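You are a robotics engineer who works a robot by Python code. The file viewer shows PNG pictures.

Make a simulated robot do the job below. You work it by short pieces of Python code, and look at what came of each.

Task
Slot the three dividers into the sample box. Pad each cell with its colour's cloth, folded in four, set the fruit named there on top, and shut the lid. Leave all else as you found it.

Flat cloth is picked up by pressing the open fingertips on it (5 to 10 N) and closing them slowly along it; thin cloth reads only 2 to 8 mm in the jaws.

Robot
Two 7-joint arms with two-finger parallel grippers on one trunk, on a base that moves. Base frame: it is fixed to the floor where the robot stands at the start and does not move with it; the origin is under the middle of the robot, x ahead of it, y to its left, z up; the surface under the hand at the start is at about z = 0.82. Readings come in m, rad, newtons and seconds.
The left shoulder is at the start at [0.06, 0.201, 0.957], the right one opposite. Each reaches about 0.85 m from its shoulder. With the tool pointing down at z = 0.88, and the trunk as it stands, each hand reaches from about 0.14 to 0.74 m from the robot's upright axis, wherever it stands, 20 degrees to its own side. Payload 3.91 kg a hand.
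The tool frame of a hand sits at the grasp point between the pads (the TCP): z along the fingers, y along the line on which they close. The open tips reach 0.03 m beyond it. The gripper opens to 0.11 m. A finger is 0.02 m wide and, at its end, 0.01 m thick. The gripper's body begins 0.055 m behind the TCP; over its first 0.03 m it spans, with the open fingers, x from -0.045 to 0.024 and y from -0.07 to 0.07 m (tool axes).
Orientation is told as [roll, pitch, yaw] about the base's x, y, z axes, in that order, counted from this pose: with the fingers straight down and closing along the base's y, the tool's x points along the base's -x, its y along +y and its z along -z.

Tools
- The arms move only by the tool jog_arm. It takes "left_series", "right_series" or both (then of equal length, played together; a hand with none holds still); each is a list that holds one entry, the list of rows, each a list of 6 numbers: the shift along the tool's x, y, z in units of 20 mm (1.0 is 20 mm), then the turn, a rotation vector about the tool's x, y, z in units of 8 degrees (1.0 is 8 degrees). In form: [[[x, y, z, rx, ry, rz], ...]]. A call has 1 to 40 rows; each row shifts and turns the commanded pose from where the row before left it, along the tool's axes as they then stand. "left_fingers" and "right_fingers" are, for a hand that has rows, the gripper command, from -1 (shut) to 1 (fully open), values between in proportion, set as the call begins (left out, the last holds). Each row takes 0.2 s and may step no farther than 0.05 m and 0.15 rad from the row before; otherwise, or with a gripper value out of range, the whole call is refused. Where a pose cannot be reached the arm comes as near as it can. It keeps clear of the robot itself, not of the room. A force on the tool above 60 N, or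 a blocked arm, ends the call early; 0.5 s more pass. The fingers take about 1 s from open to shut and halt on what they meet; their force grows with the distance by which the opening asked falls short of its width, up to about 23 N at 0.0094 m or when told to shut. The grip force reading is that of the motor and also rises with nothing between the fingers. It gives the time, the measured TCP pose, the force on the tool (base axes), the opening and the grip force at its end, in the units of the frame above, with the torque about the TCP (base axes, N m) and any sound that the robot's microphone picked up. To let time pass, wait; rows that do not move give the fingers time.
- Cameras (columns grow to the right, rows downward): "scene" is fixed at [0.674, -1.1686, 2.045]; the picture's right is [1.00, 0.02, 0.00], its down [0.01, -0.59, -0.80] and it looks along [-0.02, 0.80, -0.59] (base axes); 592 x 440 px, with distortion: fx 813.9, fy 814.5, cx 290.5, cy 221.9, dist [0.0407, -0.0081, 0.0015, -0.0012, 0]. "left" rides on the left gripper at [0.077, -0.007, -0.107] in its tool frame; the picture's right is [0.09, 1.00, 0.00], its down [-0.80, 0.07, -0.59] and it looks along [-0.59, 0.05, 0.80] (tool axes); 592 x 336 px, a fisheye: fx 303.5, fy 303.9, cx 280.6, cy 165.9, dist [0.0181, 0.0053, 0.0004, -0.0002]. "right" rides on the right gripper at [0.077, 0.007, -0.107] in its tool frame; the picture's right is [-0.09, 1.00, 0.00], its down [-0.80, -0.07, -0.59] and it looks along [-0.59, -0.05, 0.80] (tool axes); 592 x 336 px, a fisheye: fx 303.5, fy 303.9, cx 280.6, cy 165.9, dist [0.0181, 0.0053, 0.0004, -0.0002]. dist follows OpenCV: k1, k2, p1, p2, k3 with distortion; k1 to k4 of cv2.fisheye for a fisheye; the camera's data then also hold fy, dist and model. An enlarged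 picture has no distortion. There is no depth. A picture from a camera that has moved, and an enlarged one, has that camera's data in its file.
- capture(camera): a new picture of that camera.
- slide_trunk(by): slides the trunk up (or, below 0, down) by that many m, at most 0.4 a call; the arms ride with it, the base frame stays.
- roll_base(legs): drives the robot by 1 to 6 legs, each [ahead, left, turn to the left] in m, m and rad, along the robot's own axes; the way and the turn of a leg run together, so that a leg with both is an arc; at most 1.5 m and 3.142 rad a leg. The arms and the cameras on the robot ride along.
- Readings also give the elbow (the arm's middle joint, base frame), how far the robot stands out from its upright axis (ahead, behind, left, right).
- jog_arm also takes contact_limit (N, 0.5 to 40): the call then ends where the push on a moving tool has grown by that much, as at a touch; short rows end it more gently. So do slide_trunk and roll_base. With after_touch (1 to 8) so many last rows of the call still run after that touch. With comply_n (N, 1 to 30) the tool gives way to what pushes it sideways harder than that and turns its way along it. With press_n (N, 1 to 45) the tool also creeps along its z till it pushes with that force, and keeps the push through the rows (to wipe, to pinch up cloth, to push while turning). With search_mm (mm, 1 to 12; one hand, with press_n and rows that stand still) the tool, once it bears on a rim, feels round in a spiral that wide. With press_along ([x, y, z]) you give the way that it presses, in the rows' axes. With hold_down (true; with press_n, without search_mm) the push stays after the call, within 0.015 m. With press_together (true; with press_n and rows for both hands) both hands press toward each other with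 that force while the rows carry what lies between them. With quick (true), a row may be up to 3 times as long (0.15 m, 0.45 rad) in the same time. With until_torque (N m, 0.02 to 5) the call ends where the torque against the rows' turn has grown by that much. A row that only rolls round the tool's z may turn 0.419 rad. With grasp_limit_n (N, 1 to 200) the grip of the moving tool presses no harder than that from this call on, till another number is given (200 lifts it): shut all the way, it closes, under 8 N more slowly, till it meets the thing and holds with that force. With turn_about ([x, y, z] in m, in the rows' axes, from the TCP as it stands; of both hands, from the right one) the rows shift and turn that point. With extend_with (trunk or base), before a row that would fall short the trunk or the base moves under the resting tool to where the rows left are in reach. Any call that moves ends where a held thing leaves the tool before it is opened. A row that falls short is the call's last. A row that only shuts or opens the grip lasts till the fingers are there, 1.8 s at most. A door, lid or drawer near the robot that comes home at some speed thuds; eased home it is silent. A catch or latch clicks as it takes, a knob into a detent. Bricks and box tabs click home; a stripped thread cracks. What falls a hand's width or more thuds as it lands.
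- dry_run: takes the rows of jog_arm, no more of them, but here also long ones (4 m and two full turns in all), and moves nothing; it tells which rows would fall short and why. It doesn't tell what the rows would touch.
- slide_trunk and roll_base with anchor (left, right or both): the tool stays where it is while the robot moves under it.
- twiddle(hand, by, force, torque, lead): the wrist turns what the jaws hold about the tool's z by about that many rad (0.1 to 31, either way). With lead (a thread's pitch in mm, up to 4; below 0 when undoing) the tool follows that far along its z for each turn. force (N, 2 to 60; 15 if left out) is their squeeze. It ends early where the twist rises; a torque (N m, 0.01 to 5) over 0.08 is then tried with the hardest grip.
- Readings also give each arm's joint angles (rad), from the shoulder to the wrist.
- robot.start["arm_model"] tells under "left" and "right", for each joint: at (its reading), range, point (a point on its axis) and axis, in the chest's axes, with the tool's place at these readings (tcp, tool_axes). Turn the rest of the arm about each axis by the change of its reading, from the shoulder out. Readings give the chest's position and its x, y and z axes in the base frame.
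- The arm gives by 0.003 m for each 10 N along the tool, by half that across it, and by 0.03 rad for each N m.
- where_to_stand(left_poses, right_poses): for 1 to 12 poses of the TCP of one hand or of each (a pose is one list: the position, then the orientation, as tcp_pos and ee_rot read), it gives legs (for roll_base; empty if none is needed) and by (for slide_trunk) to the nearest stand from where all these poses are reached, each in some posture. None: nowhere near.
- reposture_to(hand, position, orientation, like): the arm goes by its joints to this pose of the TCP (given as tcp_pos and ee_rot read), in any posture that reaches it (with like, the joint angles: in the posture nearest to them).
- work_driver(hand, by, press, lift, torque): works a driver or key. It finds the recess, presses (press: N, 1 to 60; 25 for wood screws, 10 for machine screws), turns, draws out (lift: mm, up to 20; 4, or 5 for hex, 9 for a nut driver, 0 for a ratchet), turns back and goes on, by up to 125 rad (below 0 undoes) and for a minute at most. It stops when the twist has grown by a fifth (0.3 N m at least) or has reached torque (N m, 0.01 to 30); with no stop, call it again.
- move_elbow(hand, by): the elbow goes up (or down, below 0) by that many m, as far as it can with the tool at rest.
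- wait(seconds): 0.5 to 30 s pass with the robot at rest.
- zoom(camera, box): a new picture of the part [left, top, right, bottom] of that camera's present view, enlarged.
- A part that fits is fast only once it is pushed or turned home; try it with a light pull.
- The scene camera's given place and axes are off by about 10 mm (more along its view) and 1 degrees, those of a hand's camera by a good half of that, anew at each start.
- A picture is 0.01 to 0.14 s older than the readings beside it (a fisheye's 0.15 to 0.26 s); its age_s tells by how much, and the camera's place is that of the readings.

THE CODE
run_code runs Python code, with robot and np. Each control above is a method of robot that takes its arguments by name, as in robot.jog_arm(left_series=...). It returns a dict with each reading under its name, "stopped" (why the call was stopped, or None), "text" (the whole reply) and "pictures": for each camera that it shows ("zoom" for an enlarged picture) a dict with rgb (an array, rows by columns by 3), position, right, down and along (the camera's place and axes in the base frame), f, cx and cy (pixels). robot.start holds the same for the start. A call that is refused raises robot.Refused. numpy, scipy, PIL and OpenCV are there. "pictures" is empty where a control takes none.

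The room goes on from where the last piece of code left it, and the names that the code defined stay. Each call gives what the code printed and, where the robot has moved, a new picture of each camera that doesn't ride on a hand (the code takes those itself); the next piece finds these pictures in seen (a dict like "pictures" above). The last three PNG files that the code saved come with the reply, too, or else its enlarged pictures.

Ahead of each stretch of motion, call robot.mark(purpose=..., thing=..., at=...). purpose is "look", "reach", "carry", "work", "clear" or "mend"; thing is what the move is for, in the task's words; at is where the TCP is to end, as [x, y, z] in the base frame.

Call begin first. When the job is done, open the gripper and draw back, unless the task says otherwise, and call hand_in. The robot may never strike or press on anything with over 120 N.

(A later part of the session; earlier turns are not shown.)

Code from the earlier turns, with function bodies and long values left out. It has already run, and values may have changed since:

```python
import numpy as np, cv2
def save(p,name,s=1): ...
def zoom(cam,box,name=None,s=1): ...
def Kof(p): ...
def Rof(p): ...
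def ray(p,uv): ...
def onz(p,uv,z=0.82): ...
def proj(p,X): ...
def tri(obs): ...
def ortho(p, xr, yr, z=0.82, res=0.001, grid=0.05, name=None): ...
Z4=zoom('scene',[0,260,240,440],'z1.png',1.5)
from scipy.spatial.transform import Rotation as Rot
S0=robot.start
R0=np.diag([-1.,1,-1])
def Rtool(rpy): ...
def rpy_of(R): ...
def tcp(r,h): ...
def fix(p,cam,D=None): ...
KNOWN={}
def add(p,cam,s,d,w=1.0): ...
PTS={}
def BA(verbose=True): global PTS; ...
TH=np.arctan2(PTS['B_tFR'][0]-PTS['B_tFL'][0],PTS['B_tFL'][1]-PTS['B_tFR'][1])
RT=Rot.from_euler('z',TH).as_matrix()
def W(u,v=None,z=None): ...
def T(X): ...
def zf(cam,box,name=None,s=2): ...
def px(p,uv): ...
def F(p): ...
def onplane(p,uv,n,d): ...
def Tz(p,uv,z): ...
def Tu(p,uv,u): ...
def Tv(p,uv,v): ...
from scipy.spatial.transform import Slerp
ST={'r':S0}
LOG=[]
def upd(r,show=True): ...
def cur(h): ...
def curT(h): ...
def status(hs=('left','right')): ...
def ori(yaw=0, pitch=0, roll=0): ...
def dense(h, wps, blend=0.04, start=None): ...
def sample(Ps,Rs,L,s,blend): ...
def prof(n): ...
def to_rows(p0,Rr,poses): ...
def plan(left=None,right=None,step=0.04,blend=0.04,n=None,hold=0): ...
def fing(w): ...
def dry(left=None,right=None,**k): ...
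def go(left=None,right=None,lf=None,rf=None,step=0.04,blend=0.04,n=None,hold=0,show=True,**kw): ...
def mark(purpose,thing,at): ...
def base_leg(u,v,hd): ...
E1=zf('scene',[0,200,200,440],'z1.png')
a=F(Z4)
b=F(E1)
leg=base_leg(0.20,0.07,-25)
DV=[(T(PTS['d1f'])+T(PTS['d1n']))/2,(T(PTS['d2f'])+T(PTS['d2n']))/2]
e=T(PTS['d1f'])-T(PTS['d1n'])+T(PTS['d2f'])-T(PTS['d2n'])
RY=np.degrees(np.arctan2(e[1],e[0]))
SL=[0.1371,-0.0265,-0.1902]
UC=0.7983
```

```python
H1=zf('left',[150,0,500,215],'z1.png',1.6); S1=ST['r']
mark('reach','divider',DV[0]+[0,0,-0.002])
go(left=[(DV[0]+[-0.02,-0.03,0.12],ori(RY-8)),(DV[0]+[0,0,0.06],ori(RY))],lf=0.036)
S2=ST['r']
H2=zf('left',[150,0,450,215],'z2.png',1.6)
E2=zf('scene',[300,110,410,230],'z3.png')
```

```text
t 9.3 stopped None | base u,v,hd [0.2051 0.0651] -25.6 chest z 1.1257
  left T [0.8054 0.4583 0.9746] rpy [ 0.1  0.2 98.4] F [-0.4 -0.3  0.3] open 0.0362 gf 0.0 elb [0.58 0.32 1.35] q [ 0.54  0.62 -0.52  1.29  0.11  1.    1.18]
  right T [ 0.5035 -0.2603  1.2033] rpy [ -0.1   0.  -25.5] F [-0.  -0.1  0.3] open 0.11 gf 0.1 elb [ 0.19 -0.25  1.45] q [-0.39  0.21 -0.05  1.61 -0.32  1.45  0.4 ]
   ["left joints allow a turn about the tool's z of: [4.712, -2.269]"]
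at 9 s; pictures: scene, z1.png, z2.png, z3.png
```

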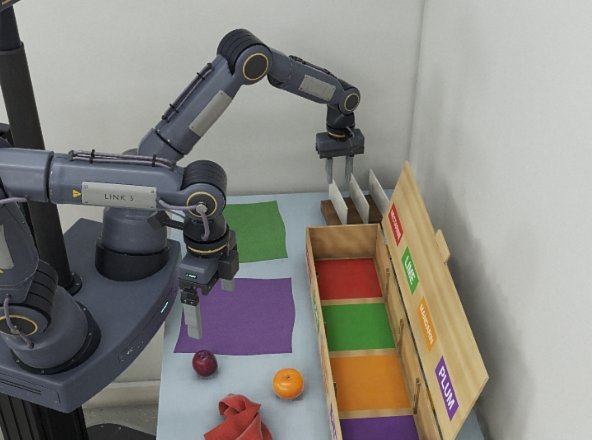

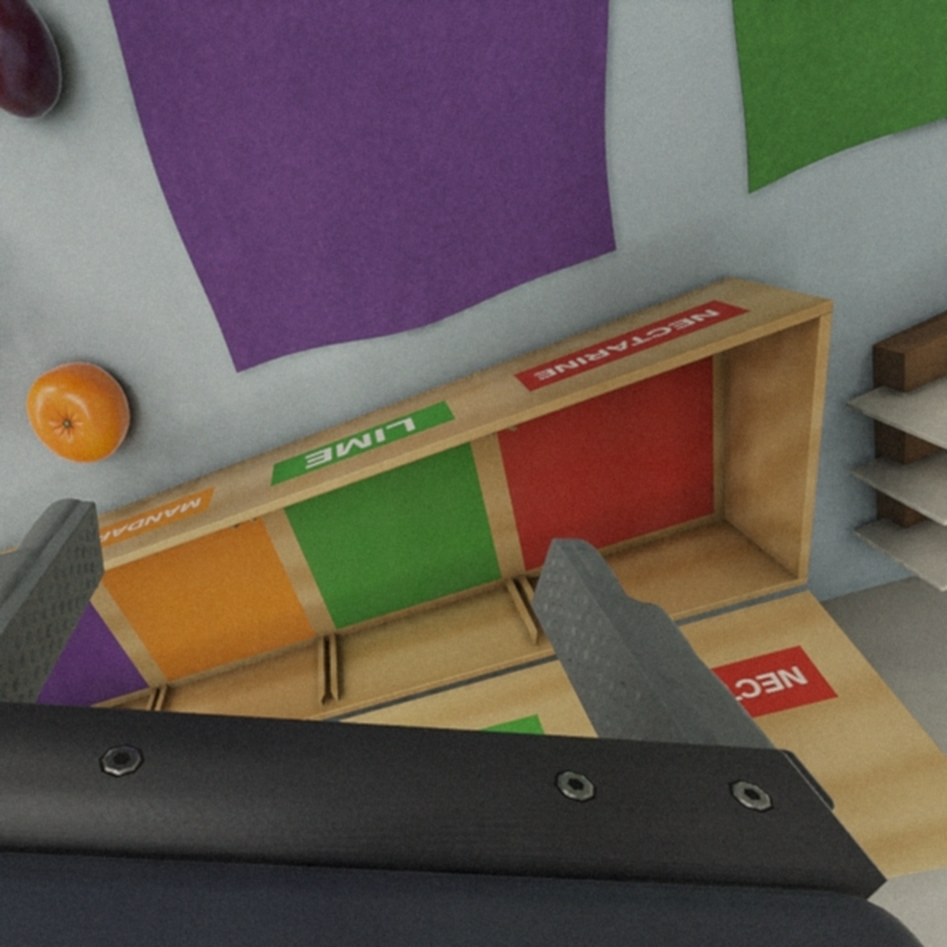

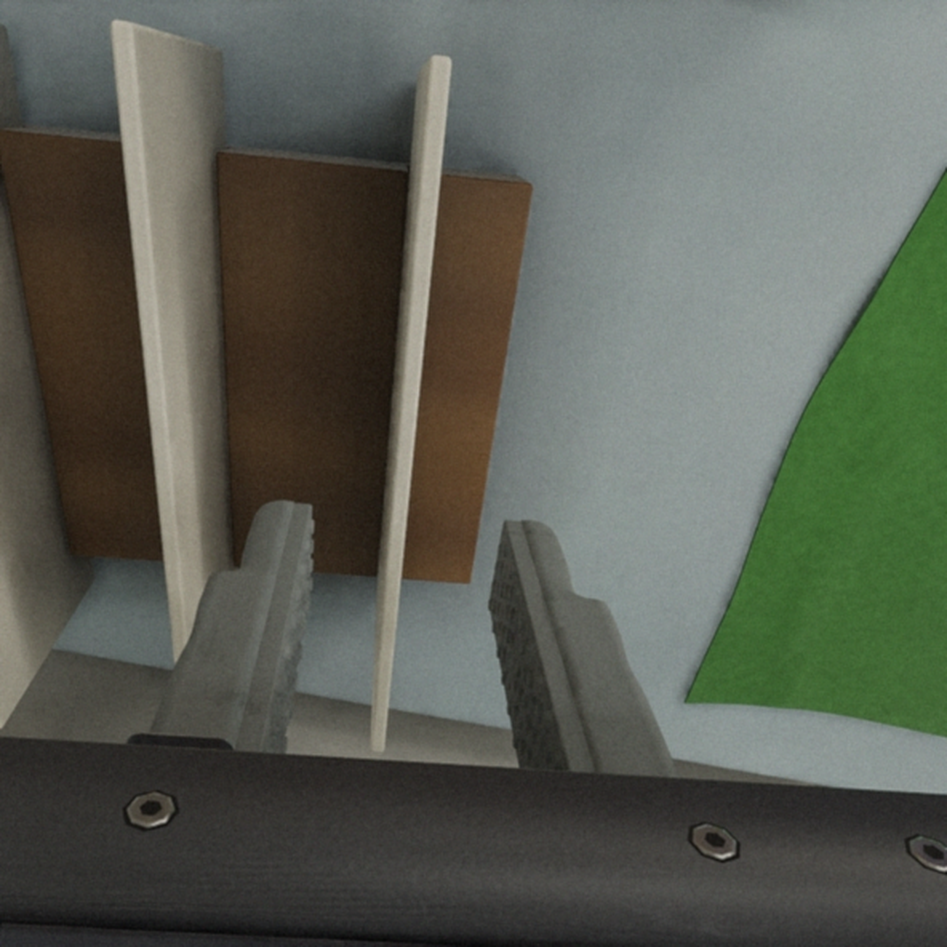

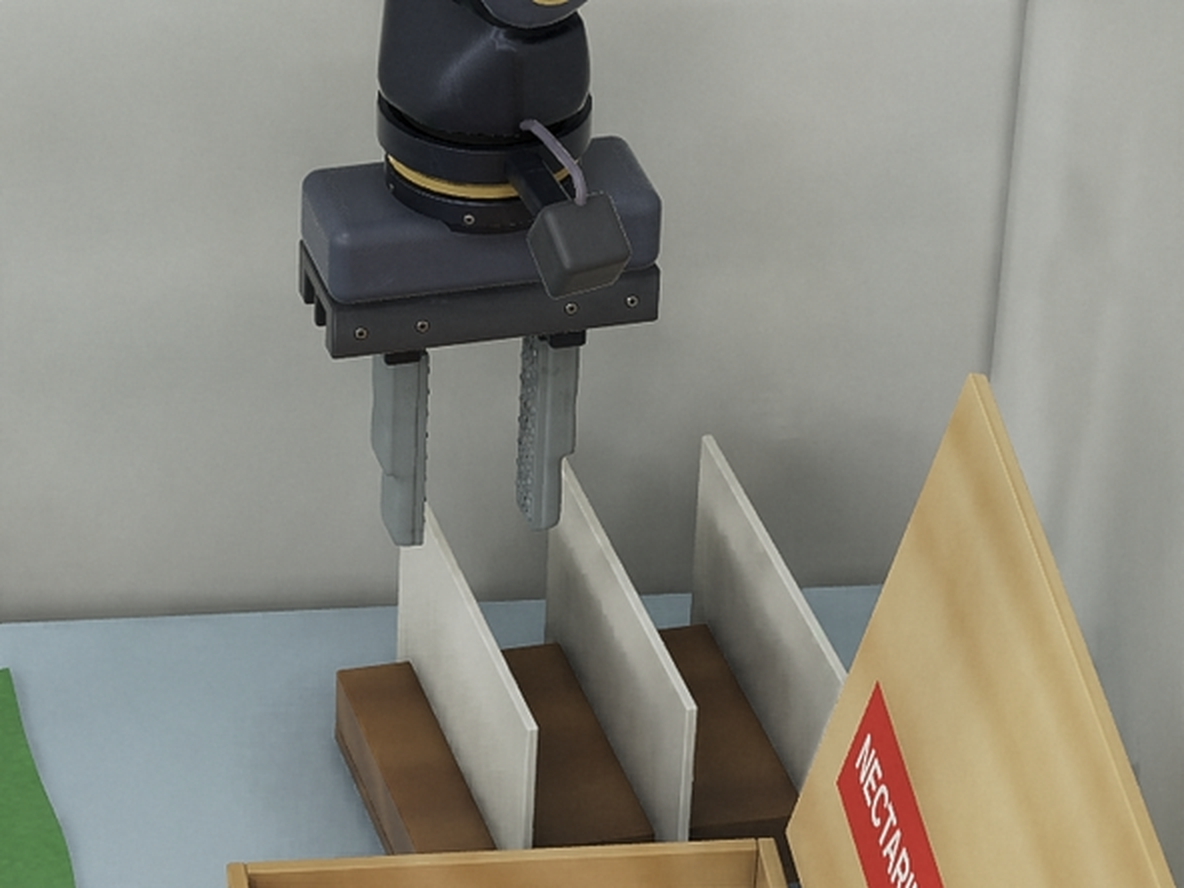

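```python
def chk(p,d):
    for n,uv in d.items():
        X=KNOWN.get(n,PTS.get(n))
        if X is not None: print(n,((proj(F(p),X)[0]+0.5)*p['s']-0.5-uv).round(1),end='; ')
    print()
o1=dict(P_fr=(238,372),P_fl=(615,250),G_fr=(749,193),mand=(67,424),B_tFL=(832,301),B_bFL=(724,277),B_tBL=(807,582),B_iBL=(724,520),red_BL=(714,513),gr_BR=(335,629),or_BL=(314,636),or_BR=(169,682),pu_BL=(147,688),N_bl=(719,301),N_tl=(749,310),N_br=(515,375),M_bl=(213,488))
o2=dict(d1n=(441,57),d1f=(377,750),d2n=(123,22),rack_tFL=(470,583),G_fl=(686,702))
p,R=tcp(S2,'left'); KNOWN.update(Lg1=p+R@[0.0095,0.023,0.0295],Lg2=p+R@[0.0095,-0.023,0.0295])
o3=dict(d2f=(566,458),d3f=(708,436),d1n=(532,727),d2n=(691,709),rack_tFL=(338,671),Lg1=(411,545),Lg2=(544,529))
chk(H1,o1);chk(H2,o2);chk(E2,o3)
add(H1,'left',1.6,o1,0.6);add(H2,'left',1.6,o2,0.4);add(E2,'scene',2,o3,0.6)
BA()
for n in ('B_tFL','B_tBL','B_tFR','B_iBL','d1f','d1n','d2f','d2n','d3f','P_fl','G_fl','gr_BR','or_BL','or_BR','pu_BL'): print(n,T(PTS[n]))
for n in KNOWN: print(n,((PTS[n]-KNOWN[n])*1000).round(1),end=' ')
print(Tz(H2,[(441,57),(377,750),(431,57),(451,57)],PTS['d1n'][2]))
```

```text
P_fr [-3.  -2.5]; P_fl [ 2.6 -4.7]; G_fr [ 2.7 -4.2]; mand [-4.2 -3. ]; B_tFL [ 3.8 -4.8]; B_bFL [ 6.7 -3. ]; B_tBL [2.6 0.3]; B_iBL [ 1.9 -2.4]; red_BL [ 1.7 -1. ]; gr_BR [ 0.6 -0.9]; or_BL [1.7 0.4]; or_BR [-3.  -2.3]; pu_BL [ 0.3 -1.3]; N_bl [-2.3 -5.4]; N_tl [ 2.1 -3.1]; N_br [-1.  -4.4]; M_bl [-0.6 -4.6]; 
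d1n [  3.9 -16.9]; d1f [ 0.8 -3. ]; d2n [ -7.  -18.2]; rack_tFL [-0.1 -5.5]; G_fl [-0.6 -1.2]; 
d2f [-8.  -3.8]; d3f [-1.2  0.5]; d1n [0.8 2. ]; d2n [ 1.8 -1.2]; rack_tFL [-0.1  0.8]; Lg1 [-2.1 -2.3]; Lg2 [-3.5 -2.7]; 
cost 27.831422567871613 309
scene [  6.8  -2.8 -25.4] [ 0.53 -0.23 -0.  ]
left [-2.2  5.2 -4.1] [0.3  0.25 0.16]
right [-5.5 -3.3  5.8] [0.27 0.13 0.12]
[('scene', 'lid_bL', [-0.0, -1.7]), ('left', 'B_bFL', [2.1, -0.1]), ('scene', 'd2f', [-2.6, -1.3])]
B_tFL [0.7104 0.3041 0.9181]
B_tBL [0.8866 0.3048 0.918 ]
B_tFR [ 0.7121 -0.3595  0.9179]
B_iBL [0.8803 0.2981 0.826 ]
d1f [0.7947 0.5385 0.9136]
d1n [0.8184 0.3783 0.9138]
d2f [0.8497 0.5465 0.9136]
d2n [0.8729 0.3863 0.9137]
d3f [0.904  0.5543 0.9135]
P_fl [0.6696 0.2383 0.8194]
G_fl [0.6536 0.5647 0.8195]
gr_BR [ 0.8733 -0.0177  0.8243]
or_BL [ 0.8755 -0.037   0.824 ]
or_BR [ 0.8731 -0.1821  0.8244]
pu_BL [ 0.8743 -0.2026  0.8244]
Lf1 [-0.6 -0.2 -0.2] Lf2 [-0.3  0.3  0.6] Rf1 [ 0.2 -0.6 -0.8] La [-0.3 -1.   0.1] Lb [ 0.1 -0.9  0.3] Lc [-0.1  0.4  0.1] Ld [-0.7  0.5 -0.1] Rc [0.2 0.  0.1] Rd [0.2 0.2 0.2] Lg1 [ 0.2 -0.2 -0.2] Lg2 [ 0.6 -0.2 -0.3] [[0.8186 0.3782 0.9138]
 [0.7947 0.5388 0.9138]
 [0.8203 0.3786 0.9138]
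 [0.8169 0.3778 0.9138]]
at 9 s; pictures: none, as the robot has not moved
```

```python
DV=[np.array([0.8066,0.4585,0.9138]),np.array([0.8613,0.4665,0.9138]),np.array([0.9158,0.4745,0.9138])]; RY=98.35
go(left=[(DV[0]+[0,0,-0.002],ori(RY))],step=0.02)
go(left=[(curT('left')[0],None)],n=1,lf=0.0)
H3=zf('left',[150,0,450,215],'z2.png',1.6)
E3=zf('scene',[300,130,410,240],'z3.png')
```

```text
t 11.3 stopped None | base u,v,hd [0.2051 0.0651] -25.6 chest z 1.1257
  left T [0.806  0.4581 0.9126] rpy [ 0.1 -0.4 98.3] F [ 0.2 -0.   0.2] open 0.0362 gf 0.0 elb [0.6  0.33 1.32] q [ 0.59  0.74 -0.5   1.31  0.15  0.88  1.16]
  right T [ 0.5036 -0.2604  1.2033] rpy [ -0.1   0.1 -25.5] F [0.  0.  0.3] open 0.11 gf 0.0 elb [ 0.19 -0.25  1.45] q [-0.39  0.21 -0.05  1.61 -0.32  1.45  0.4 ]
   ["left joints allow a turn about the tool's z of: [4.712, -2.269]"]
t 12.3 stopped None | base u,v,hd [0.2051 0.0651] -25.6 chest z 1.1256
  left T [0.8058 0.4582 0.9129] rpy [-0.3 -0.2 98.3] F [-0.1  0.  -0.1] open 0.0035 gf 22.9 elb [0.6  0.33 1.32] q [ 0.59  0.73 -0.5   1.31  0.15  0.87  1.15]
  right T [ 0.5037 -0.2604  1.2032] rpy [ -0.1   0.1 -25.5] F [0.  0.  0.3] open 0.11 gf 0.0 elb [ 0.19 -0.25  1.45] q [-0.39  0.21 -0.05  1.61 -0.32  1.45  0.4 ]
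   ["left joints allow a turn about the tool's z of: [4.712, -2.269]"]
at 12 s; pictures: scene, z2.png, z3.png
```

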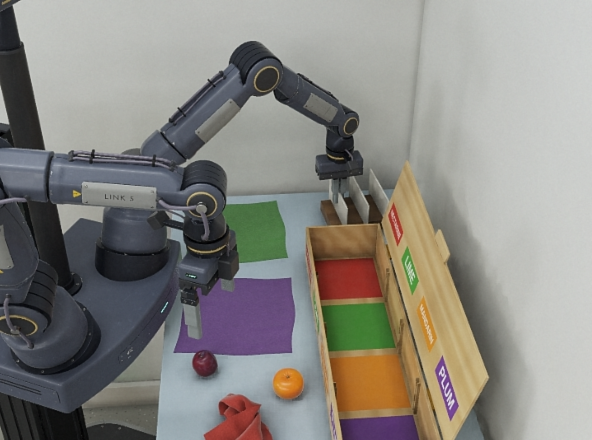

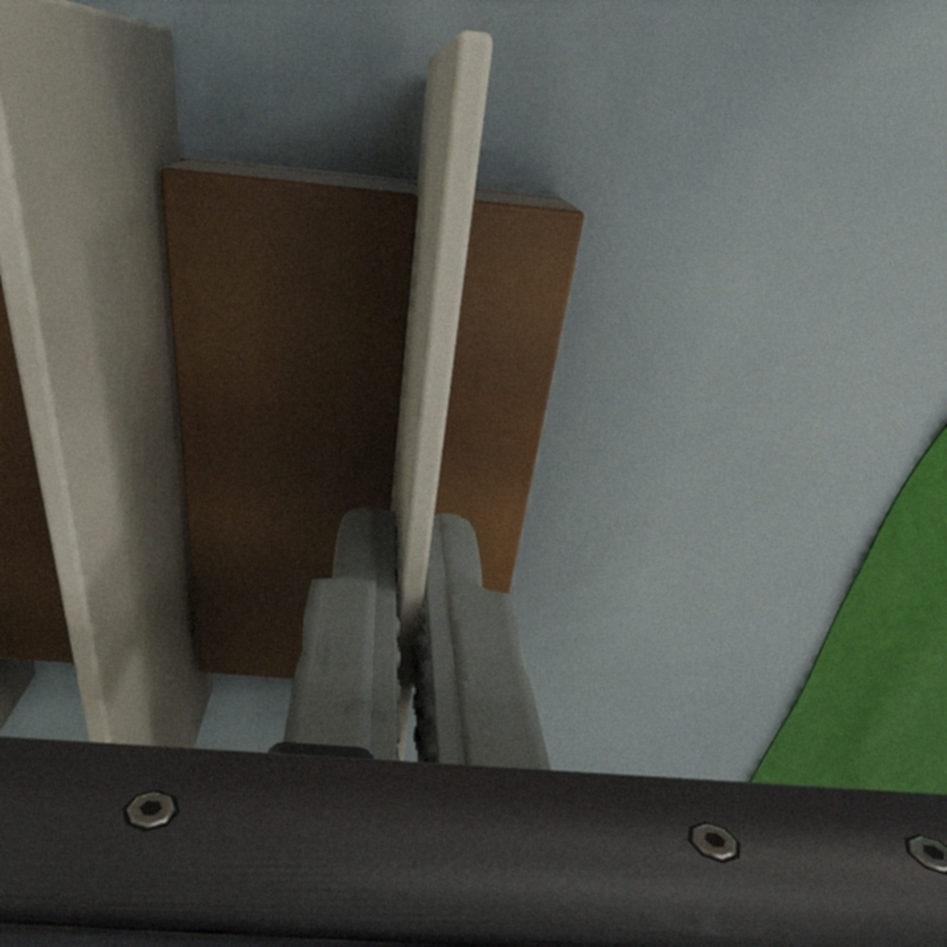

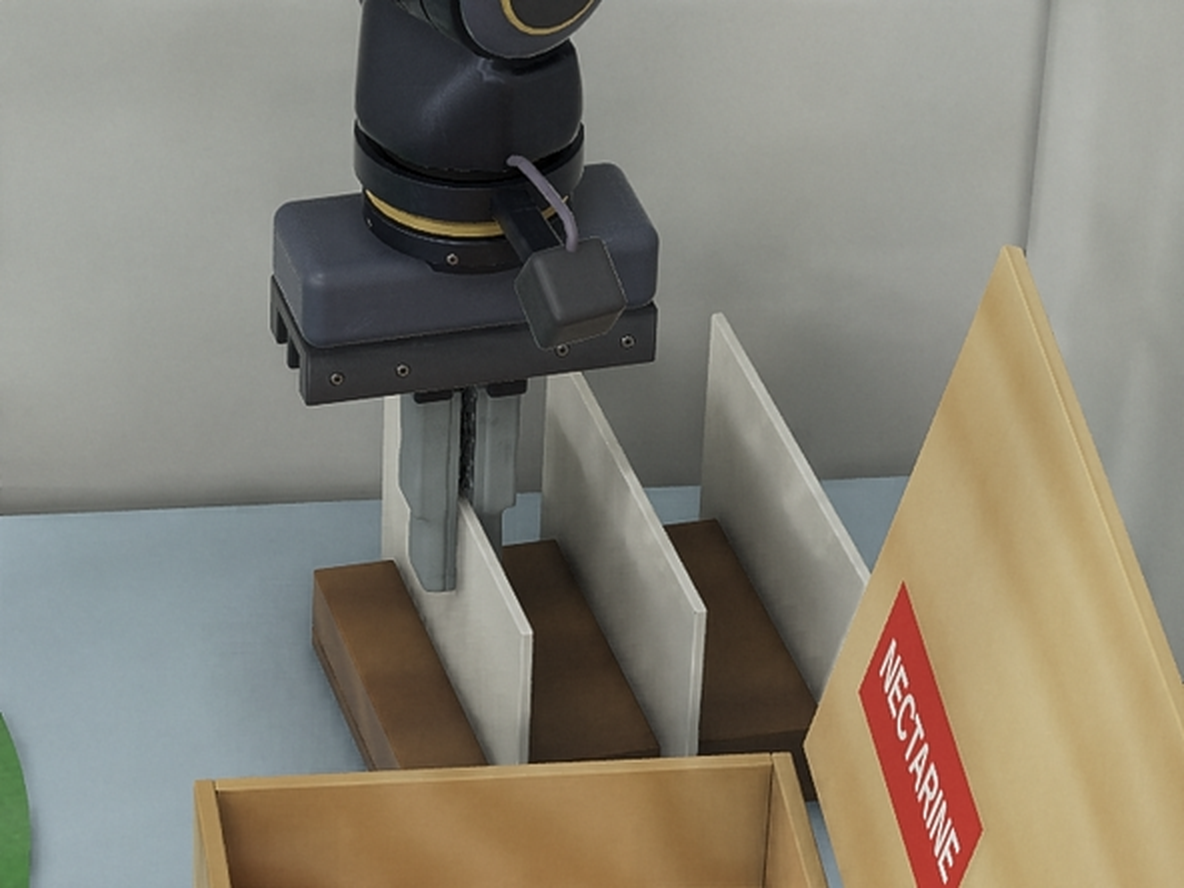

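```python
SG=ST['r']; pg,Rg=curT('left')
SL=[0.1372,-0.0272,-0.1915]; UC=0.7992
mark('carry','divider',[UC,SL[2],0.914])
go(left=[([pg[0],pg[1],1.04],ori(RY)),([0.775,0.30,1.045],ori(40)),([0.785,0.08,1.04],ori(0)),([UC,SL[2],1.035],ori(0)),([UC,SL[2],1.017],ori(0))],blend=0.03,step=0.042)
H4=zf('left',[150,0,450,215],'z2.png',1.6)
E4=zf('scene',[315,310,450,440],'z3.png')
```

```text
t 18.5 stopped None | base u,v,hd [0.2051 0.0651] -25.6 chest z 1.1257
  left T [ 0.7984 -0.1912  1.0161] rpy [ 0.1  0.3 -0. ] F [ 0.1 -0.2 -0.3] open 0.0035 gf 22.4 elb [0.58 0.03 1.27] q [-0.36  1.24 -0.1   0.59 -0.24  1.43  0.81]
  right T [ 0.5029 -0.262   1.2031] rpy [  0.    0.1 -25.5] F [0.  0.1 0.1] open 0.11 gf 0.1 elb [ 0.19 -0.25  1.45] q [-0.39  0.21 -0.05  1.61 -0.32  1.45  0.4 ]
   ["left joints allow a turn about the tool's z of: [4.014, -2.269]"]
at 18 s; pictures: scene, z2.png, z3.png
```

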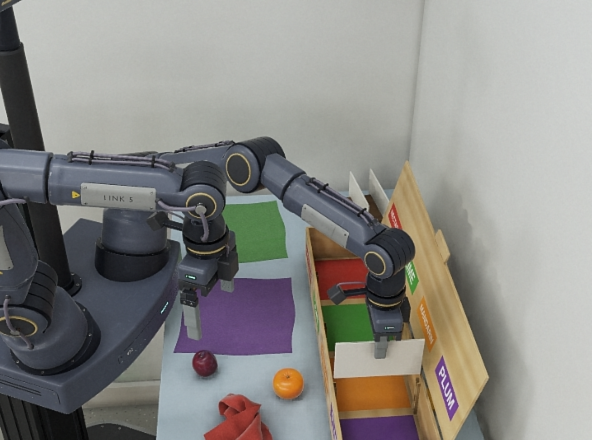

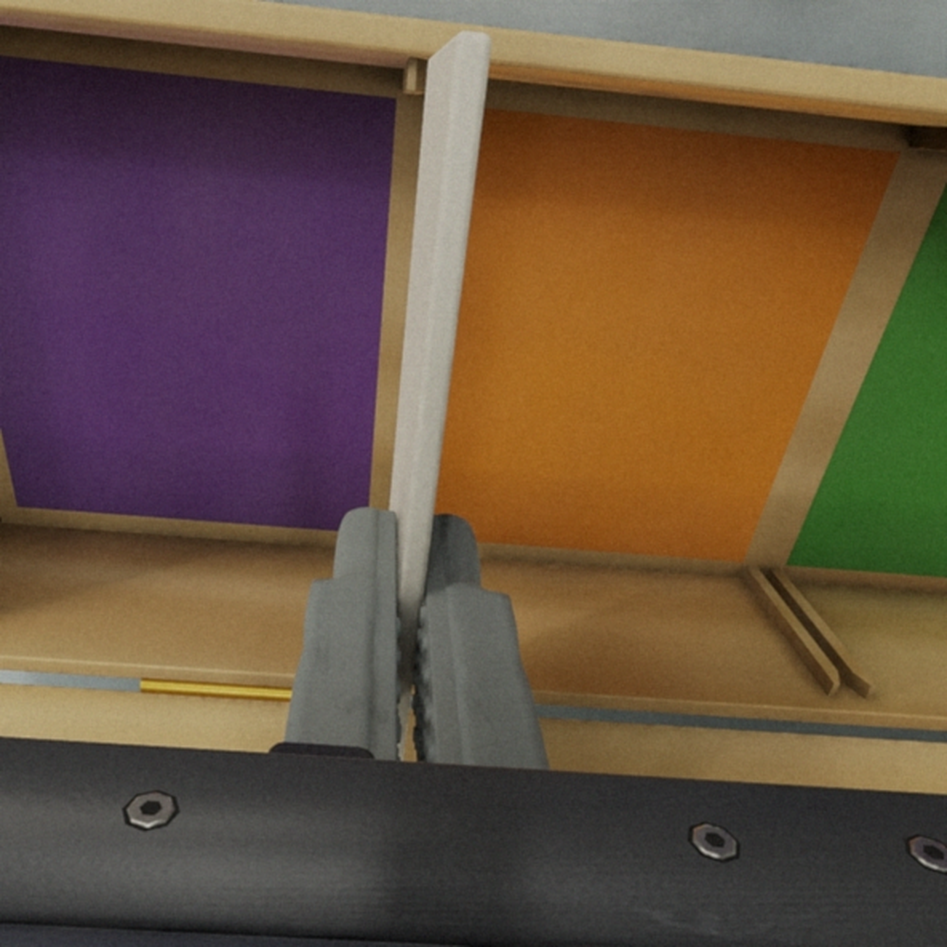

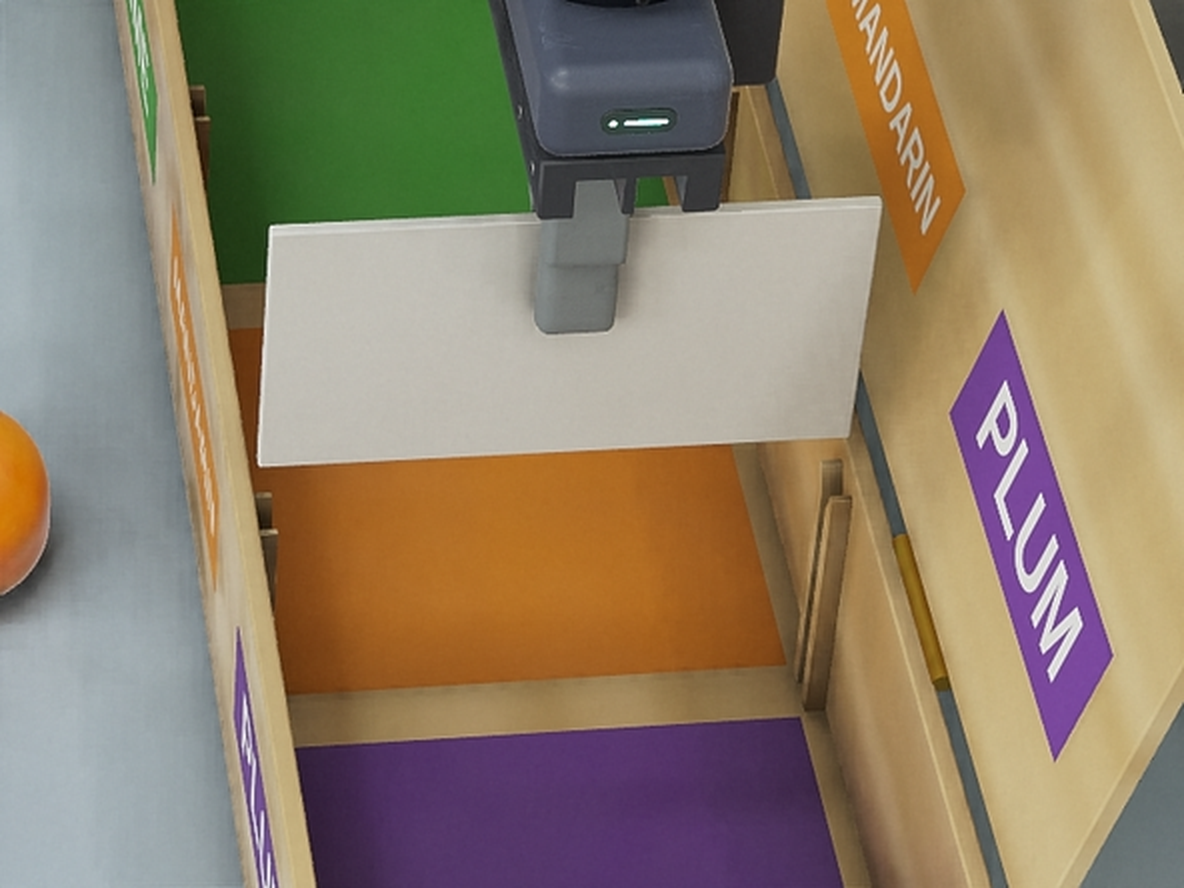

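```python
p,R=curT('left')
print('div',Tv(E4,[(258,466),(850,436),(269,232),(881,205)],p[1]-0.002))
print('rails',Tz(E4,[(271,493),(277,530),(821,461),(841,461),(831,497),(851,497)],0.9108))
print('patch scene',Tz(E4,[(785,664),(802,717),(292,694),(297,747)],0.8245))
print('patch hand',Tz(H4,[(397,98),(367,530),(897,152),(746,561),(788,565),(16,506)],0.8245))
print('rail hand',Tz(H4,[(406,92),(417,93),(409,58),(833,693),(870,695)],0.9108))
print('rim hand',Tz(H4,[(300,3),(300,38),(600,42),(600,77),(200,668),(200,678),(600,693),(600,703)],0.918))
print('div hand',Tz(H4,[(474,32),(458,32),(490,33)],p[2]+0.001),Tz(H4,[(428,60)],p[2]-0.089))
```

```text
div [[ 0.7177 -0.1932  0.9311]
 [ 0.8812 -0.1932  0.9296]
 [ 0.718  -0.1932  1.0194]
 [ 0.8815 -0.1932  1.0171]]
rails [[ 0.7229 -0.1846  0.9108]
 [ 0.7229 -0.1982  0.9108]
 [ 0.8766 -0.1844  0.9108]
 [ 0.8821 -0.1848  0.9108]
 [ 0.8767 -0.1978  0.9108]
 [ 0.8822 -0.1983  0.9108]]
patch scene [[ 0.8744 -0.1816  0.8245]
 [ 0.8754 -0.2013  0.8245]
 [ 0.7319 -0.1818  0.8245]
 [ 0.7309 -0.2012  0.8245]]
patch hand [[ 0.7228 -0.1989  0.8245]
 [ 0.8716 -0.1989  0.8245]
 [ 0.7227 -0.0356  0.8245]
 [ 0.8724 -0.0331  0.8245]
 [ 0.8728 -0.014   0.8245]
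 [ 0.8731 -0.3446  0.8245]]
rail hand [[ 0.7217 -0.1972  0.9108]
 [ 0.7216 -0.1947  0.9108]
 [ 0.7156 -0.1971  0.9108]
 [ 0.8785 -0.0315  0.9108]
 [ 0.8783 -0.0181  0.9108]]
rim hand [[ 0.7089 -0.2203  0.918 ]
 [ 0.7146 -0.2202  0.918 ]
 [ 0.7097 -0.1573  0.918 ]
 [ 0.7155 -0.1559  0.918 ]
 [ 0.8807 -0.251   0.918 ]
 [ 0.8849 -0.2513  0.918 ]
 [ 0.88   -0.1164  0.918 ]
 [ 0.8843 -0.1154  0.918 ]]
div hand [[ 0.7164 -0.1913  1.0171]
 [ 0.7165 -0.1931  1.0171]
 [ 0.7163 -0.1895  1.0171]] [ 0.7162 -0.1934  0.9271]
at 18 s; pictures: none, as the robot has not moved
```

```python
r=go(left=[([0.7984,-0.1893,1.008],ori(0,0.1)),([0.7984,-0.1893,0.908],None)],step=0.01,blend=0.003,contact_limit=7)
E4=zf('scene',[315,310,450,440],'z3.png')
```

```text
t 23.2 stopped None | base u,v,hd [0.2051 0.0651] -25.6 chest z 1.1258
  left T [ 0.7989 -0.1897  0.9104] rpy [ 0.1 -0.2 -0. ] F [ 0.  -0.8  3.8] open 0.0035 gf 22.7 elb [0.6  0.03 1.23] q [-0.31  1.36 -0.11  0.68 -0.25  1.21  0.82]
  right T [ 0.5026 -0.2619  1.2033] rpy [  0.    0.  -25.5] F [0.  0.1 0. ] open 0.11 gf 0.0 elb [ 0.19 -0.25  1.45] q [-0.39  0.21 -0.05  1.61 -0.32  1.45  0.4 ]
   ["left joints allow a turn about the tool's z of: [4.014, -2.269]"]
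at 23 s; pictures: scene, z3.png
```

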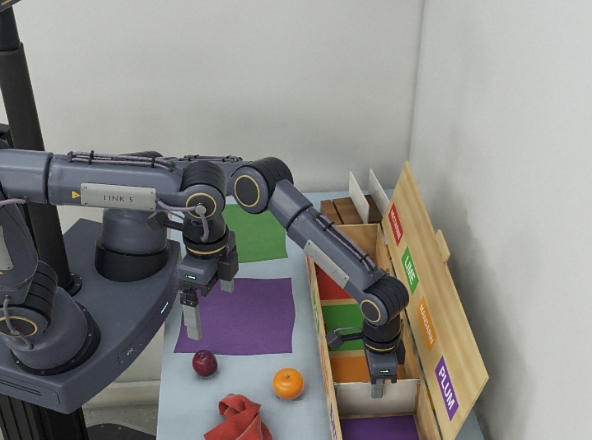

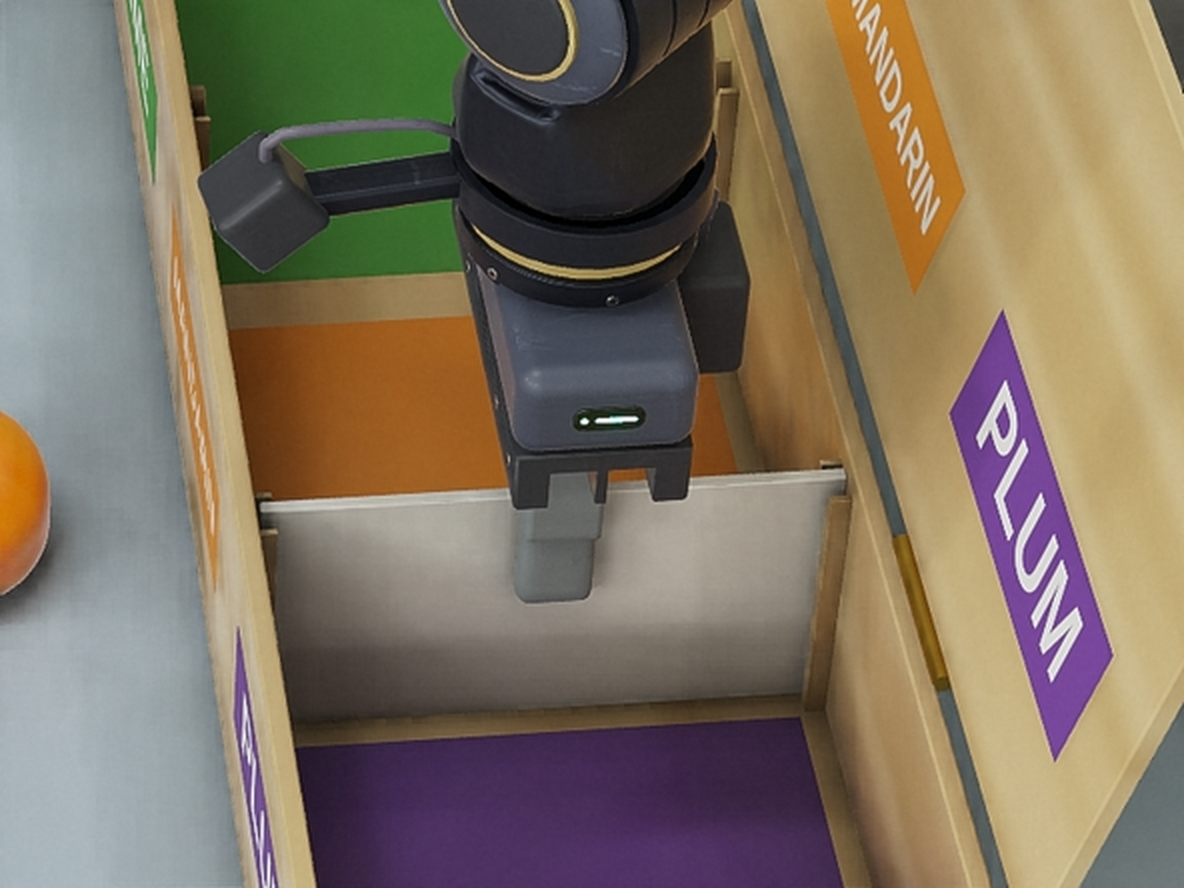

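```python
print(Tv(E4,[(300,724),(803,695),(262,512),(845,478)],-0.1935))
p,R=curT('left')
mark('clear','divider',p+[0,0,0.08])
go(left=[(p,None)],n=2,lf=0.036,show=False)
mark('reach','divider',DV[1]+[0,0,-0.001])
go(left=[([p[0],p[1],1.0],ori(0)),([0.785,0.12,1.01],ori(25)),([0.83,0.40,1.005],ori(RY-10)),(DV[1]+[0,0,0.09],ori(RY)),(DV[1]+[0,0,0.05],ori(RY))],blend=0.04,step=0.044)
H2=zf('left',[150,0,450,215],'z2.png',1.6)
```

```text
[[ 0.7327 -0.1935  0.8252]
 [ 0.8772 -0.1935  0.8247]
 [ 0.7193 -0.1935  0.9131]
 [ 0.8813 -0.1935  0.9133]]
t 30.2 stopped None | base u,v,hd [0.2051 0.0651] -25.6 chest z 1.1257
  left T [0.8619 0.4664 0.96  ] rpy [-0.2  0.3 98.3] F [ 0.2 -0.2 -0.2] open 0.0365 gf 0.0 elb [0.62 0.32 1.3 ] q [ 0.59  0.81 -0.53  0.99  0.19  1.13  1.18]
  right T [ 0.5037 -0.2604  1.2032] rpy [ -0.1   0.1 -25.5] F [0.1 0.1 0. ] open 0.11 gf 0.0 elb [ 0.19 -0.25  1.45] q [-0.39  0.21 -0.05  1.61 -0.32  1.45  0.4 ]
   ["left joints allow a turn about the tool's z of: [4.538, -2.094]"]
at 30 s; pictures: scene, z2.png
```

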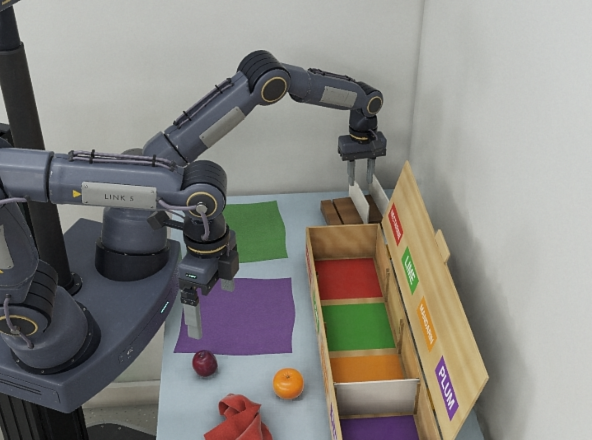

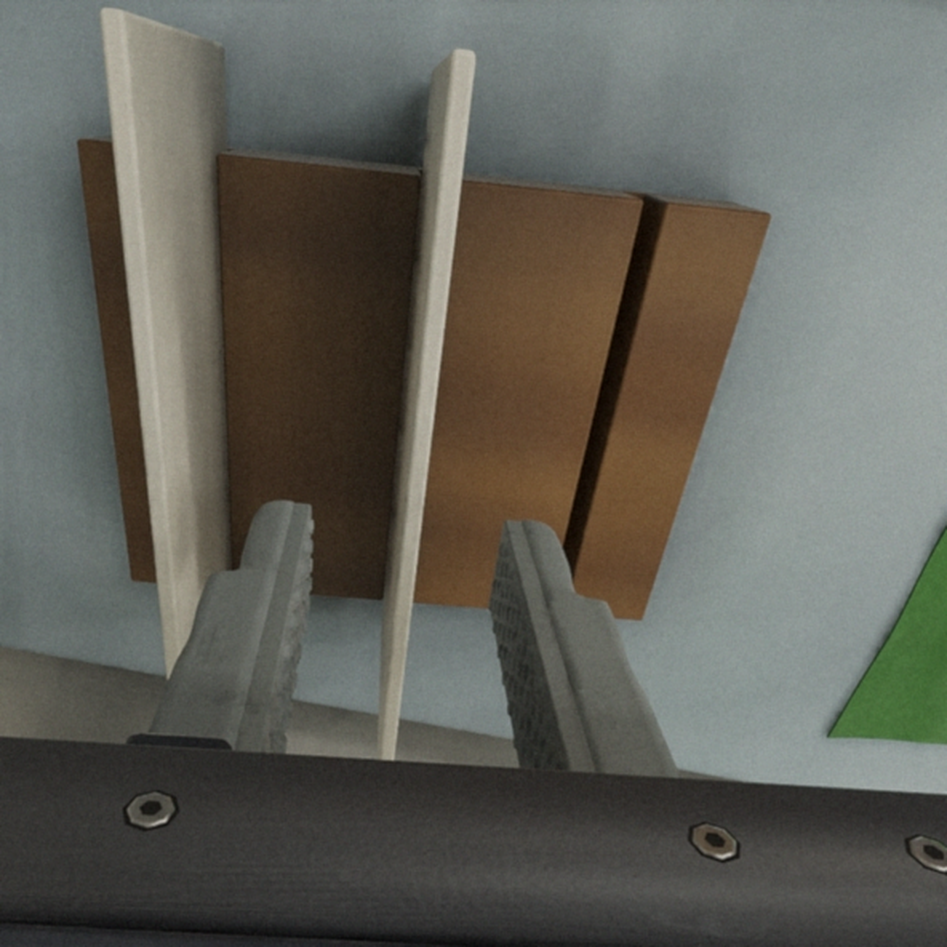

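```python
q=Tz(H2,[(464,50),(388,755),(113,9),(172,675)],0.9138); print(q)
e=np.array([np.cos(np.radians(RY)),np.sin(np.radians(RY)),0])
print(q[0]+0.081*e,q[2]+0.081*e,np.degrees(np.arctan2(*(q[1]-q[0])[[1,0]])))
c=q[0]+0.081*e
if np.linalg.norm(c-DV[1])<0.003:
    go(left=[(c+[0,0,-0.002],ori(RY))],step=0.02,show=False)
    go(left=[(curT('left')[0],None)],n=1,lf=0.0)
    pg,Rg=curT('left')
    if 0.002<ST['r']['left_opening']<0.006:
        SL=[0.1375,-0.0255,-0.1893]; UC=0.7987
        mark('carry','divider',[UC,SL[1],0.911])
        go(left=[([pg[0],pg[1],1.035],ori(RY)),([0.785,0.31,1.045],ori(45)),([0.787,0.12,1.04],ori(0)),([UC,SL[1],1.035],ori(0)),([UC,SL[1],1.015],ori(0))],blend=0.03,step=0.042)
        H4=zf('left',[150,0,450,215],'z2.png',1.6)
        E4=zf('scene',[305,255,440,385],'z3.png')
```

```text
[[0.8724 0.3851 0.9138]
 [0.8506 0.5348 0.9138]
 [0.927  0.393  0.9138]
 [0.9095 0.521  0.9138]]
[0.8606 0.4653 0.9138] [0.9152 0.4732 0.9138] 98.27226585234713
t 32.2 stopped None | base u,v,hd [0.2051 0.0651] -25.6 chest z 1.1256
  left T [0.8604 0.4644 0.9114] rpy [ 0.1 -0.1 98.4] F [ 0.3 -0.1  0. ] open 0.0035 gf 23.1 elb [0.63 0.33 1.28] q [ 0.61  0.88 -0.52  1.01  0.21  1.04  1.18]
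  right T [ 0.5037 -0.2603  1.2033] rpy [ -0.1   0.1 -25.5] F [0.1 0.2 0.1] open 0.11 gf 0.0 elb [ 0.19 -0.25  1.45] q [-0.39  0.21 -0.05  1.61 -0.32  1.45  0.4 ]
   ["left joints allow a turn about the tool's z of: [4.538, -2.094]"]
t 37.6 stopped None | base u,v,hd [0.2051 0.0651] -25.6 chest z 1.1254
  left T [ 0.7982 -0.0244  1.0148] rpy [-0.1  0.  -0.1] F [ 0.6 -0.5 -0.7] open 0.0035 gf 22.7 elb [0.58 0.15 1.36] q [-0.19  0.82 -0.14  1.26 -0.28  1.11  0.67]
  right T [ 0.5032 -0.2615  1.2031] rpy [  0.    0.1 -25.5] F [-0.1  0.  -0.1] open 0.11 gf 0.1 elb [ 0.19 -0.25  1.44] q [-0.39  0.21 -0.05  1.61 -0.32  1.45  0.4 ]
   ["left joints allow a turn about the tool's z of: [4.014, -2.967]"]
at 38 s; pictures: scene, z2.png, z3.png
```

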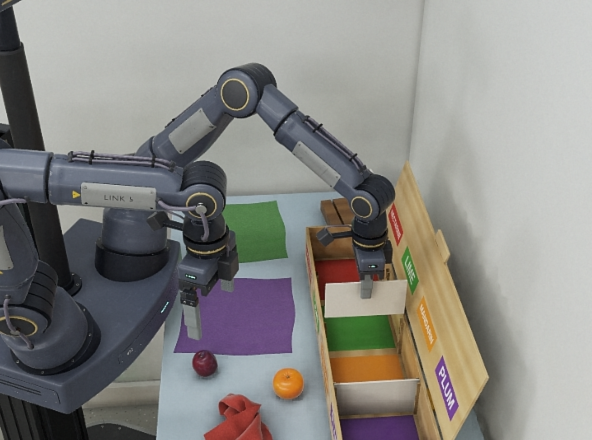

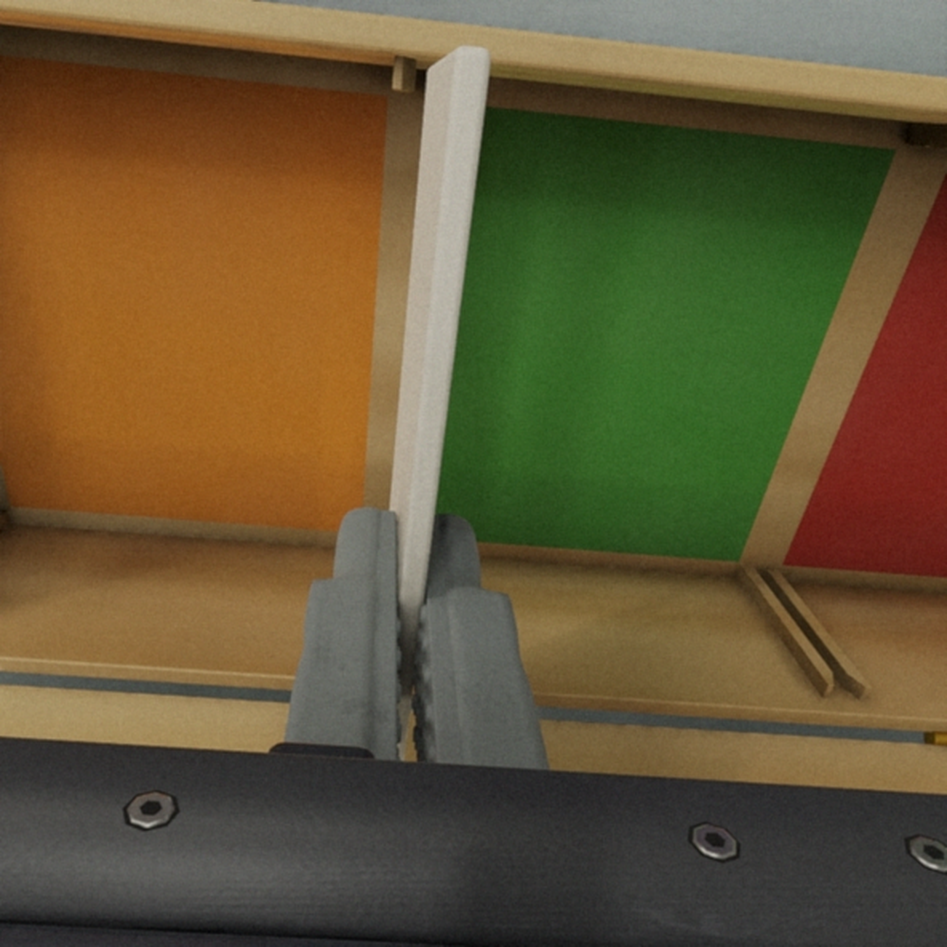

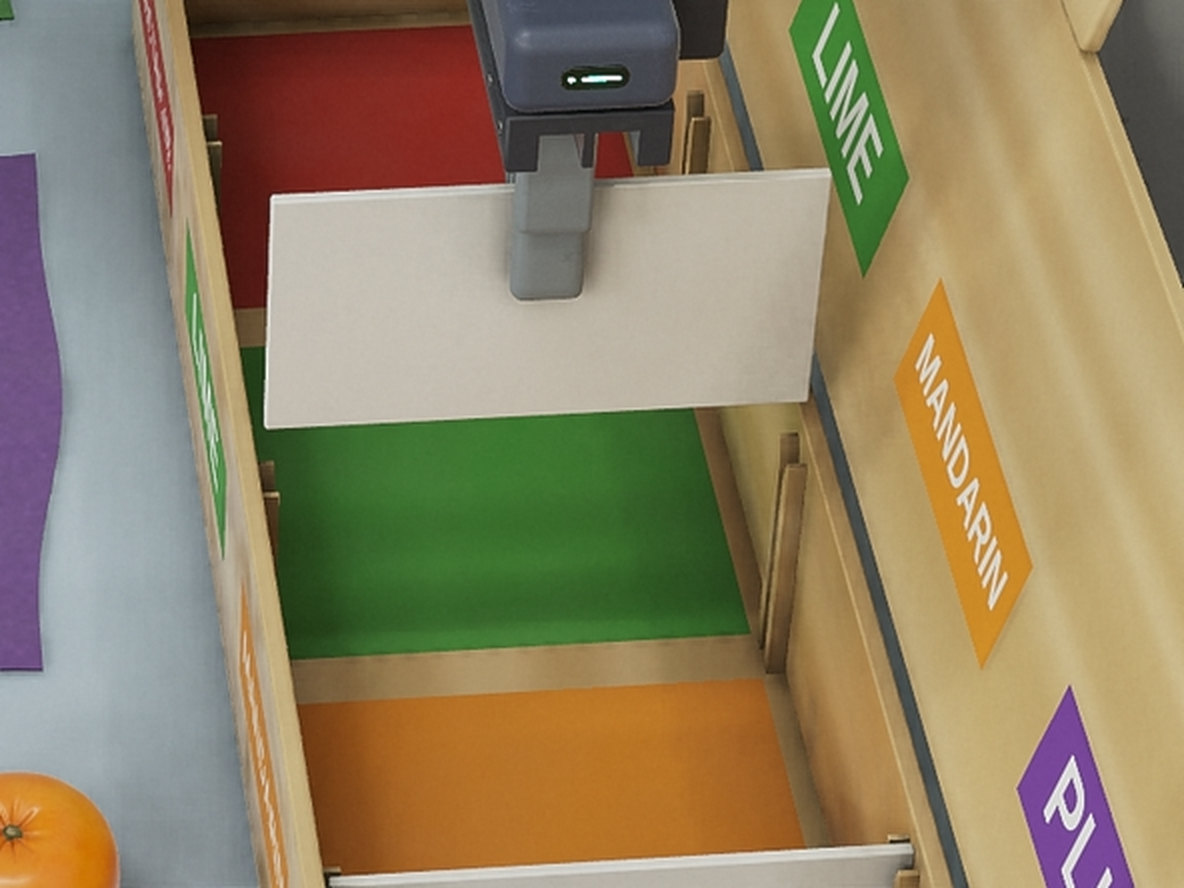

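```python
p,R=curT('left')
print('div',Tv(E4,[(265,428),(808,401),(271,201),(829,175)],p[1]-0.002))
print('rails',Tz(E4,[(273,462),(279,493),(780,434),(787,465)],0.9108))
print('patch hand',Tz(H4,[(387,96),(360,529),(895,149),(739,560),(783,565)],0.8245))
print('rail hand',Tz(H4,[(393,89),(404,90),(397,56),(826,693),(865,695)],0.9108))
print('div hand',Tz(H4,[(474,46)],p[2]+0.0024))
```

```text
div [[ 0.7188 -0.0264  0.9302]
 [ 0.8822 -0.0264  0.9296]
 [ 0.7185 -0.0264  1.0186]
 [ 0.8813 -0.0264  1.0178]]
rails [[ 0.7223 -0.0205  0.9108]
 [ 0.7226 -0.034   0.9108]
 [ 0.8764 -0.02    0.9108]
 [ 0.876  -0.0336  0.9108]]
patch hand [[ 0.7237 -0.0358  0.8245]
 [ 0.8722 -0.0359  0.8245]
 [ 0.7232  0.1285  0.8245]
 [ 0.8729  0.1289  0.8245]
 [ 0.8736  0.1489  0.8245]]
rail hand [[ 0.722  -0.0336  0.9108]
 [ 0.722  -0.0311  0.9108]
 [ 0.7161 -0.0332  0.9108]
 [ 0.8787  0.1314  0.9108]
 [ 0.8784  0.1454  0.9108]]
div hand [ 0.7177 -0.0243  1.0172]
at 38 s; pictures: none, as the robot has not moved
```

```python
r=go(left=[([0.7973,-0.0259,1.007],ori(0,0.1)),([0.7973,-0.0259,0.9068],None)],step=0.01,blend=0.003,contact_limit=7)
E4=zf('scene',[305,255,440,385],'z3.png')
```

```text
t 42.4 stopped None | base u,v,hd [0.2051 0.0651] -25.6 chest z 1.1255
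  left T [ 0.7974 -0.0261  0.909 ] rpy [ 0.4  0.  -0. ] F [-0.1  0.4  3.8] open 0.0035 gf 23.1 elb [0.61 0.13 1.31] q [-0.14  1.   -0.16  1.3  -0.29  0.89  0.69]
  right T [ 0.5028 -0.2614  1.2033] rpy [  0.    0.  -25.5] F [-0.1 -0.2 -0.1] open 0.11 gf 0.1 elb [ 0.19 -0.25  1.44] q [-0.39  0.21 -0.05  1.61 -0.32  1.45  0.4 ]
   ["left joints allow a turn about the tool's z of: [4.014, -2.967]"]
at 42 s; pictures: scene, z3.png
```

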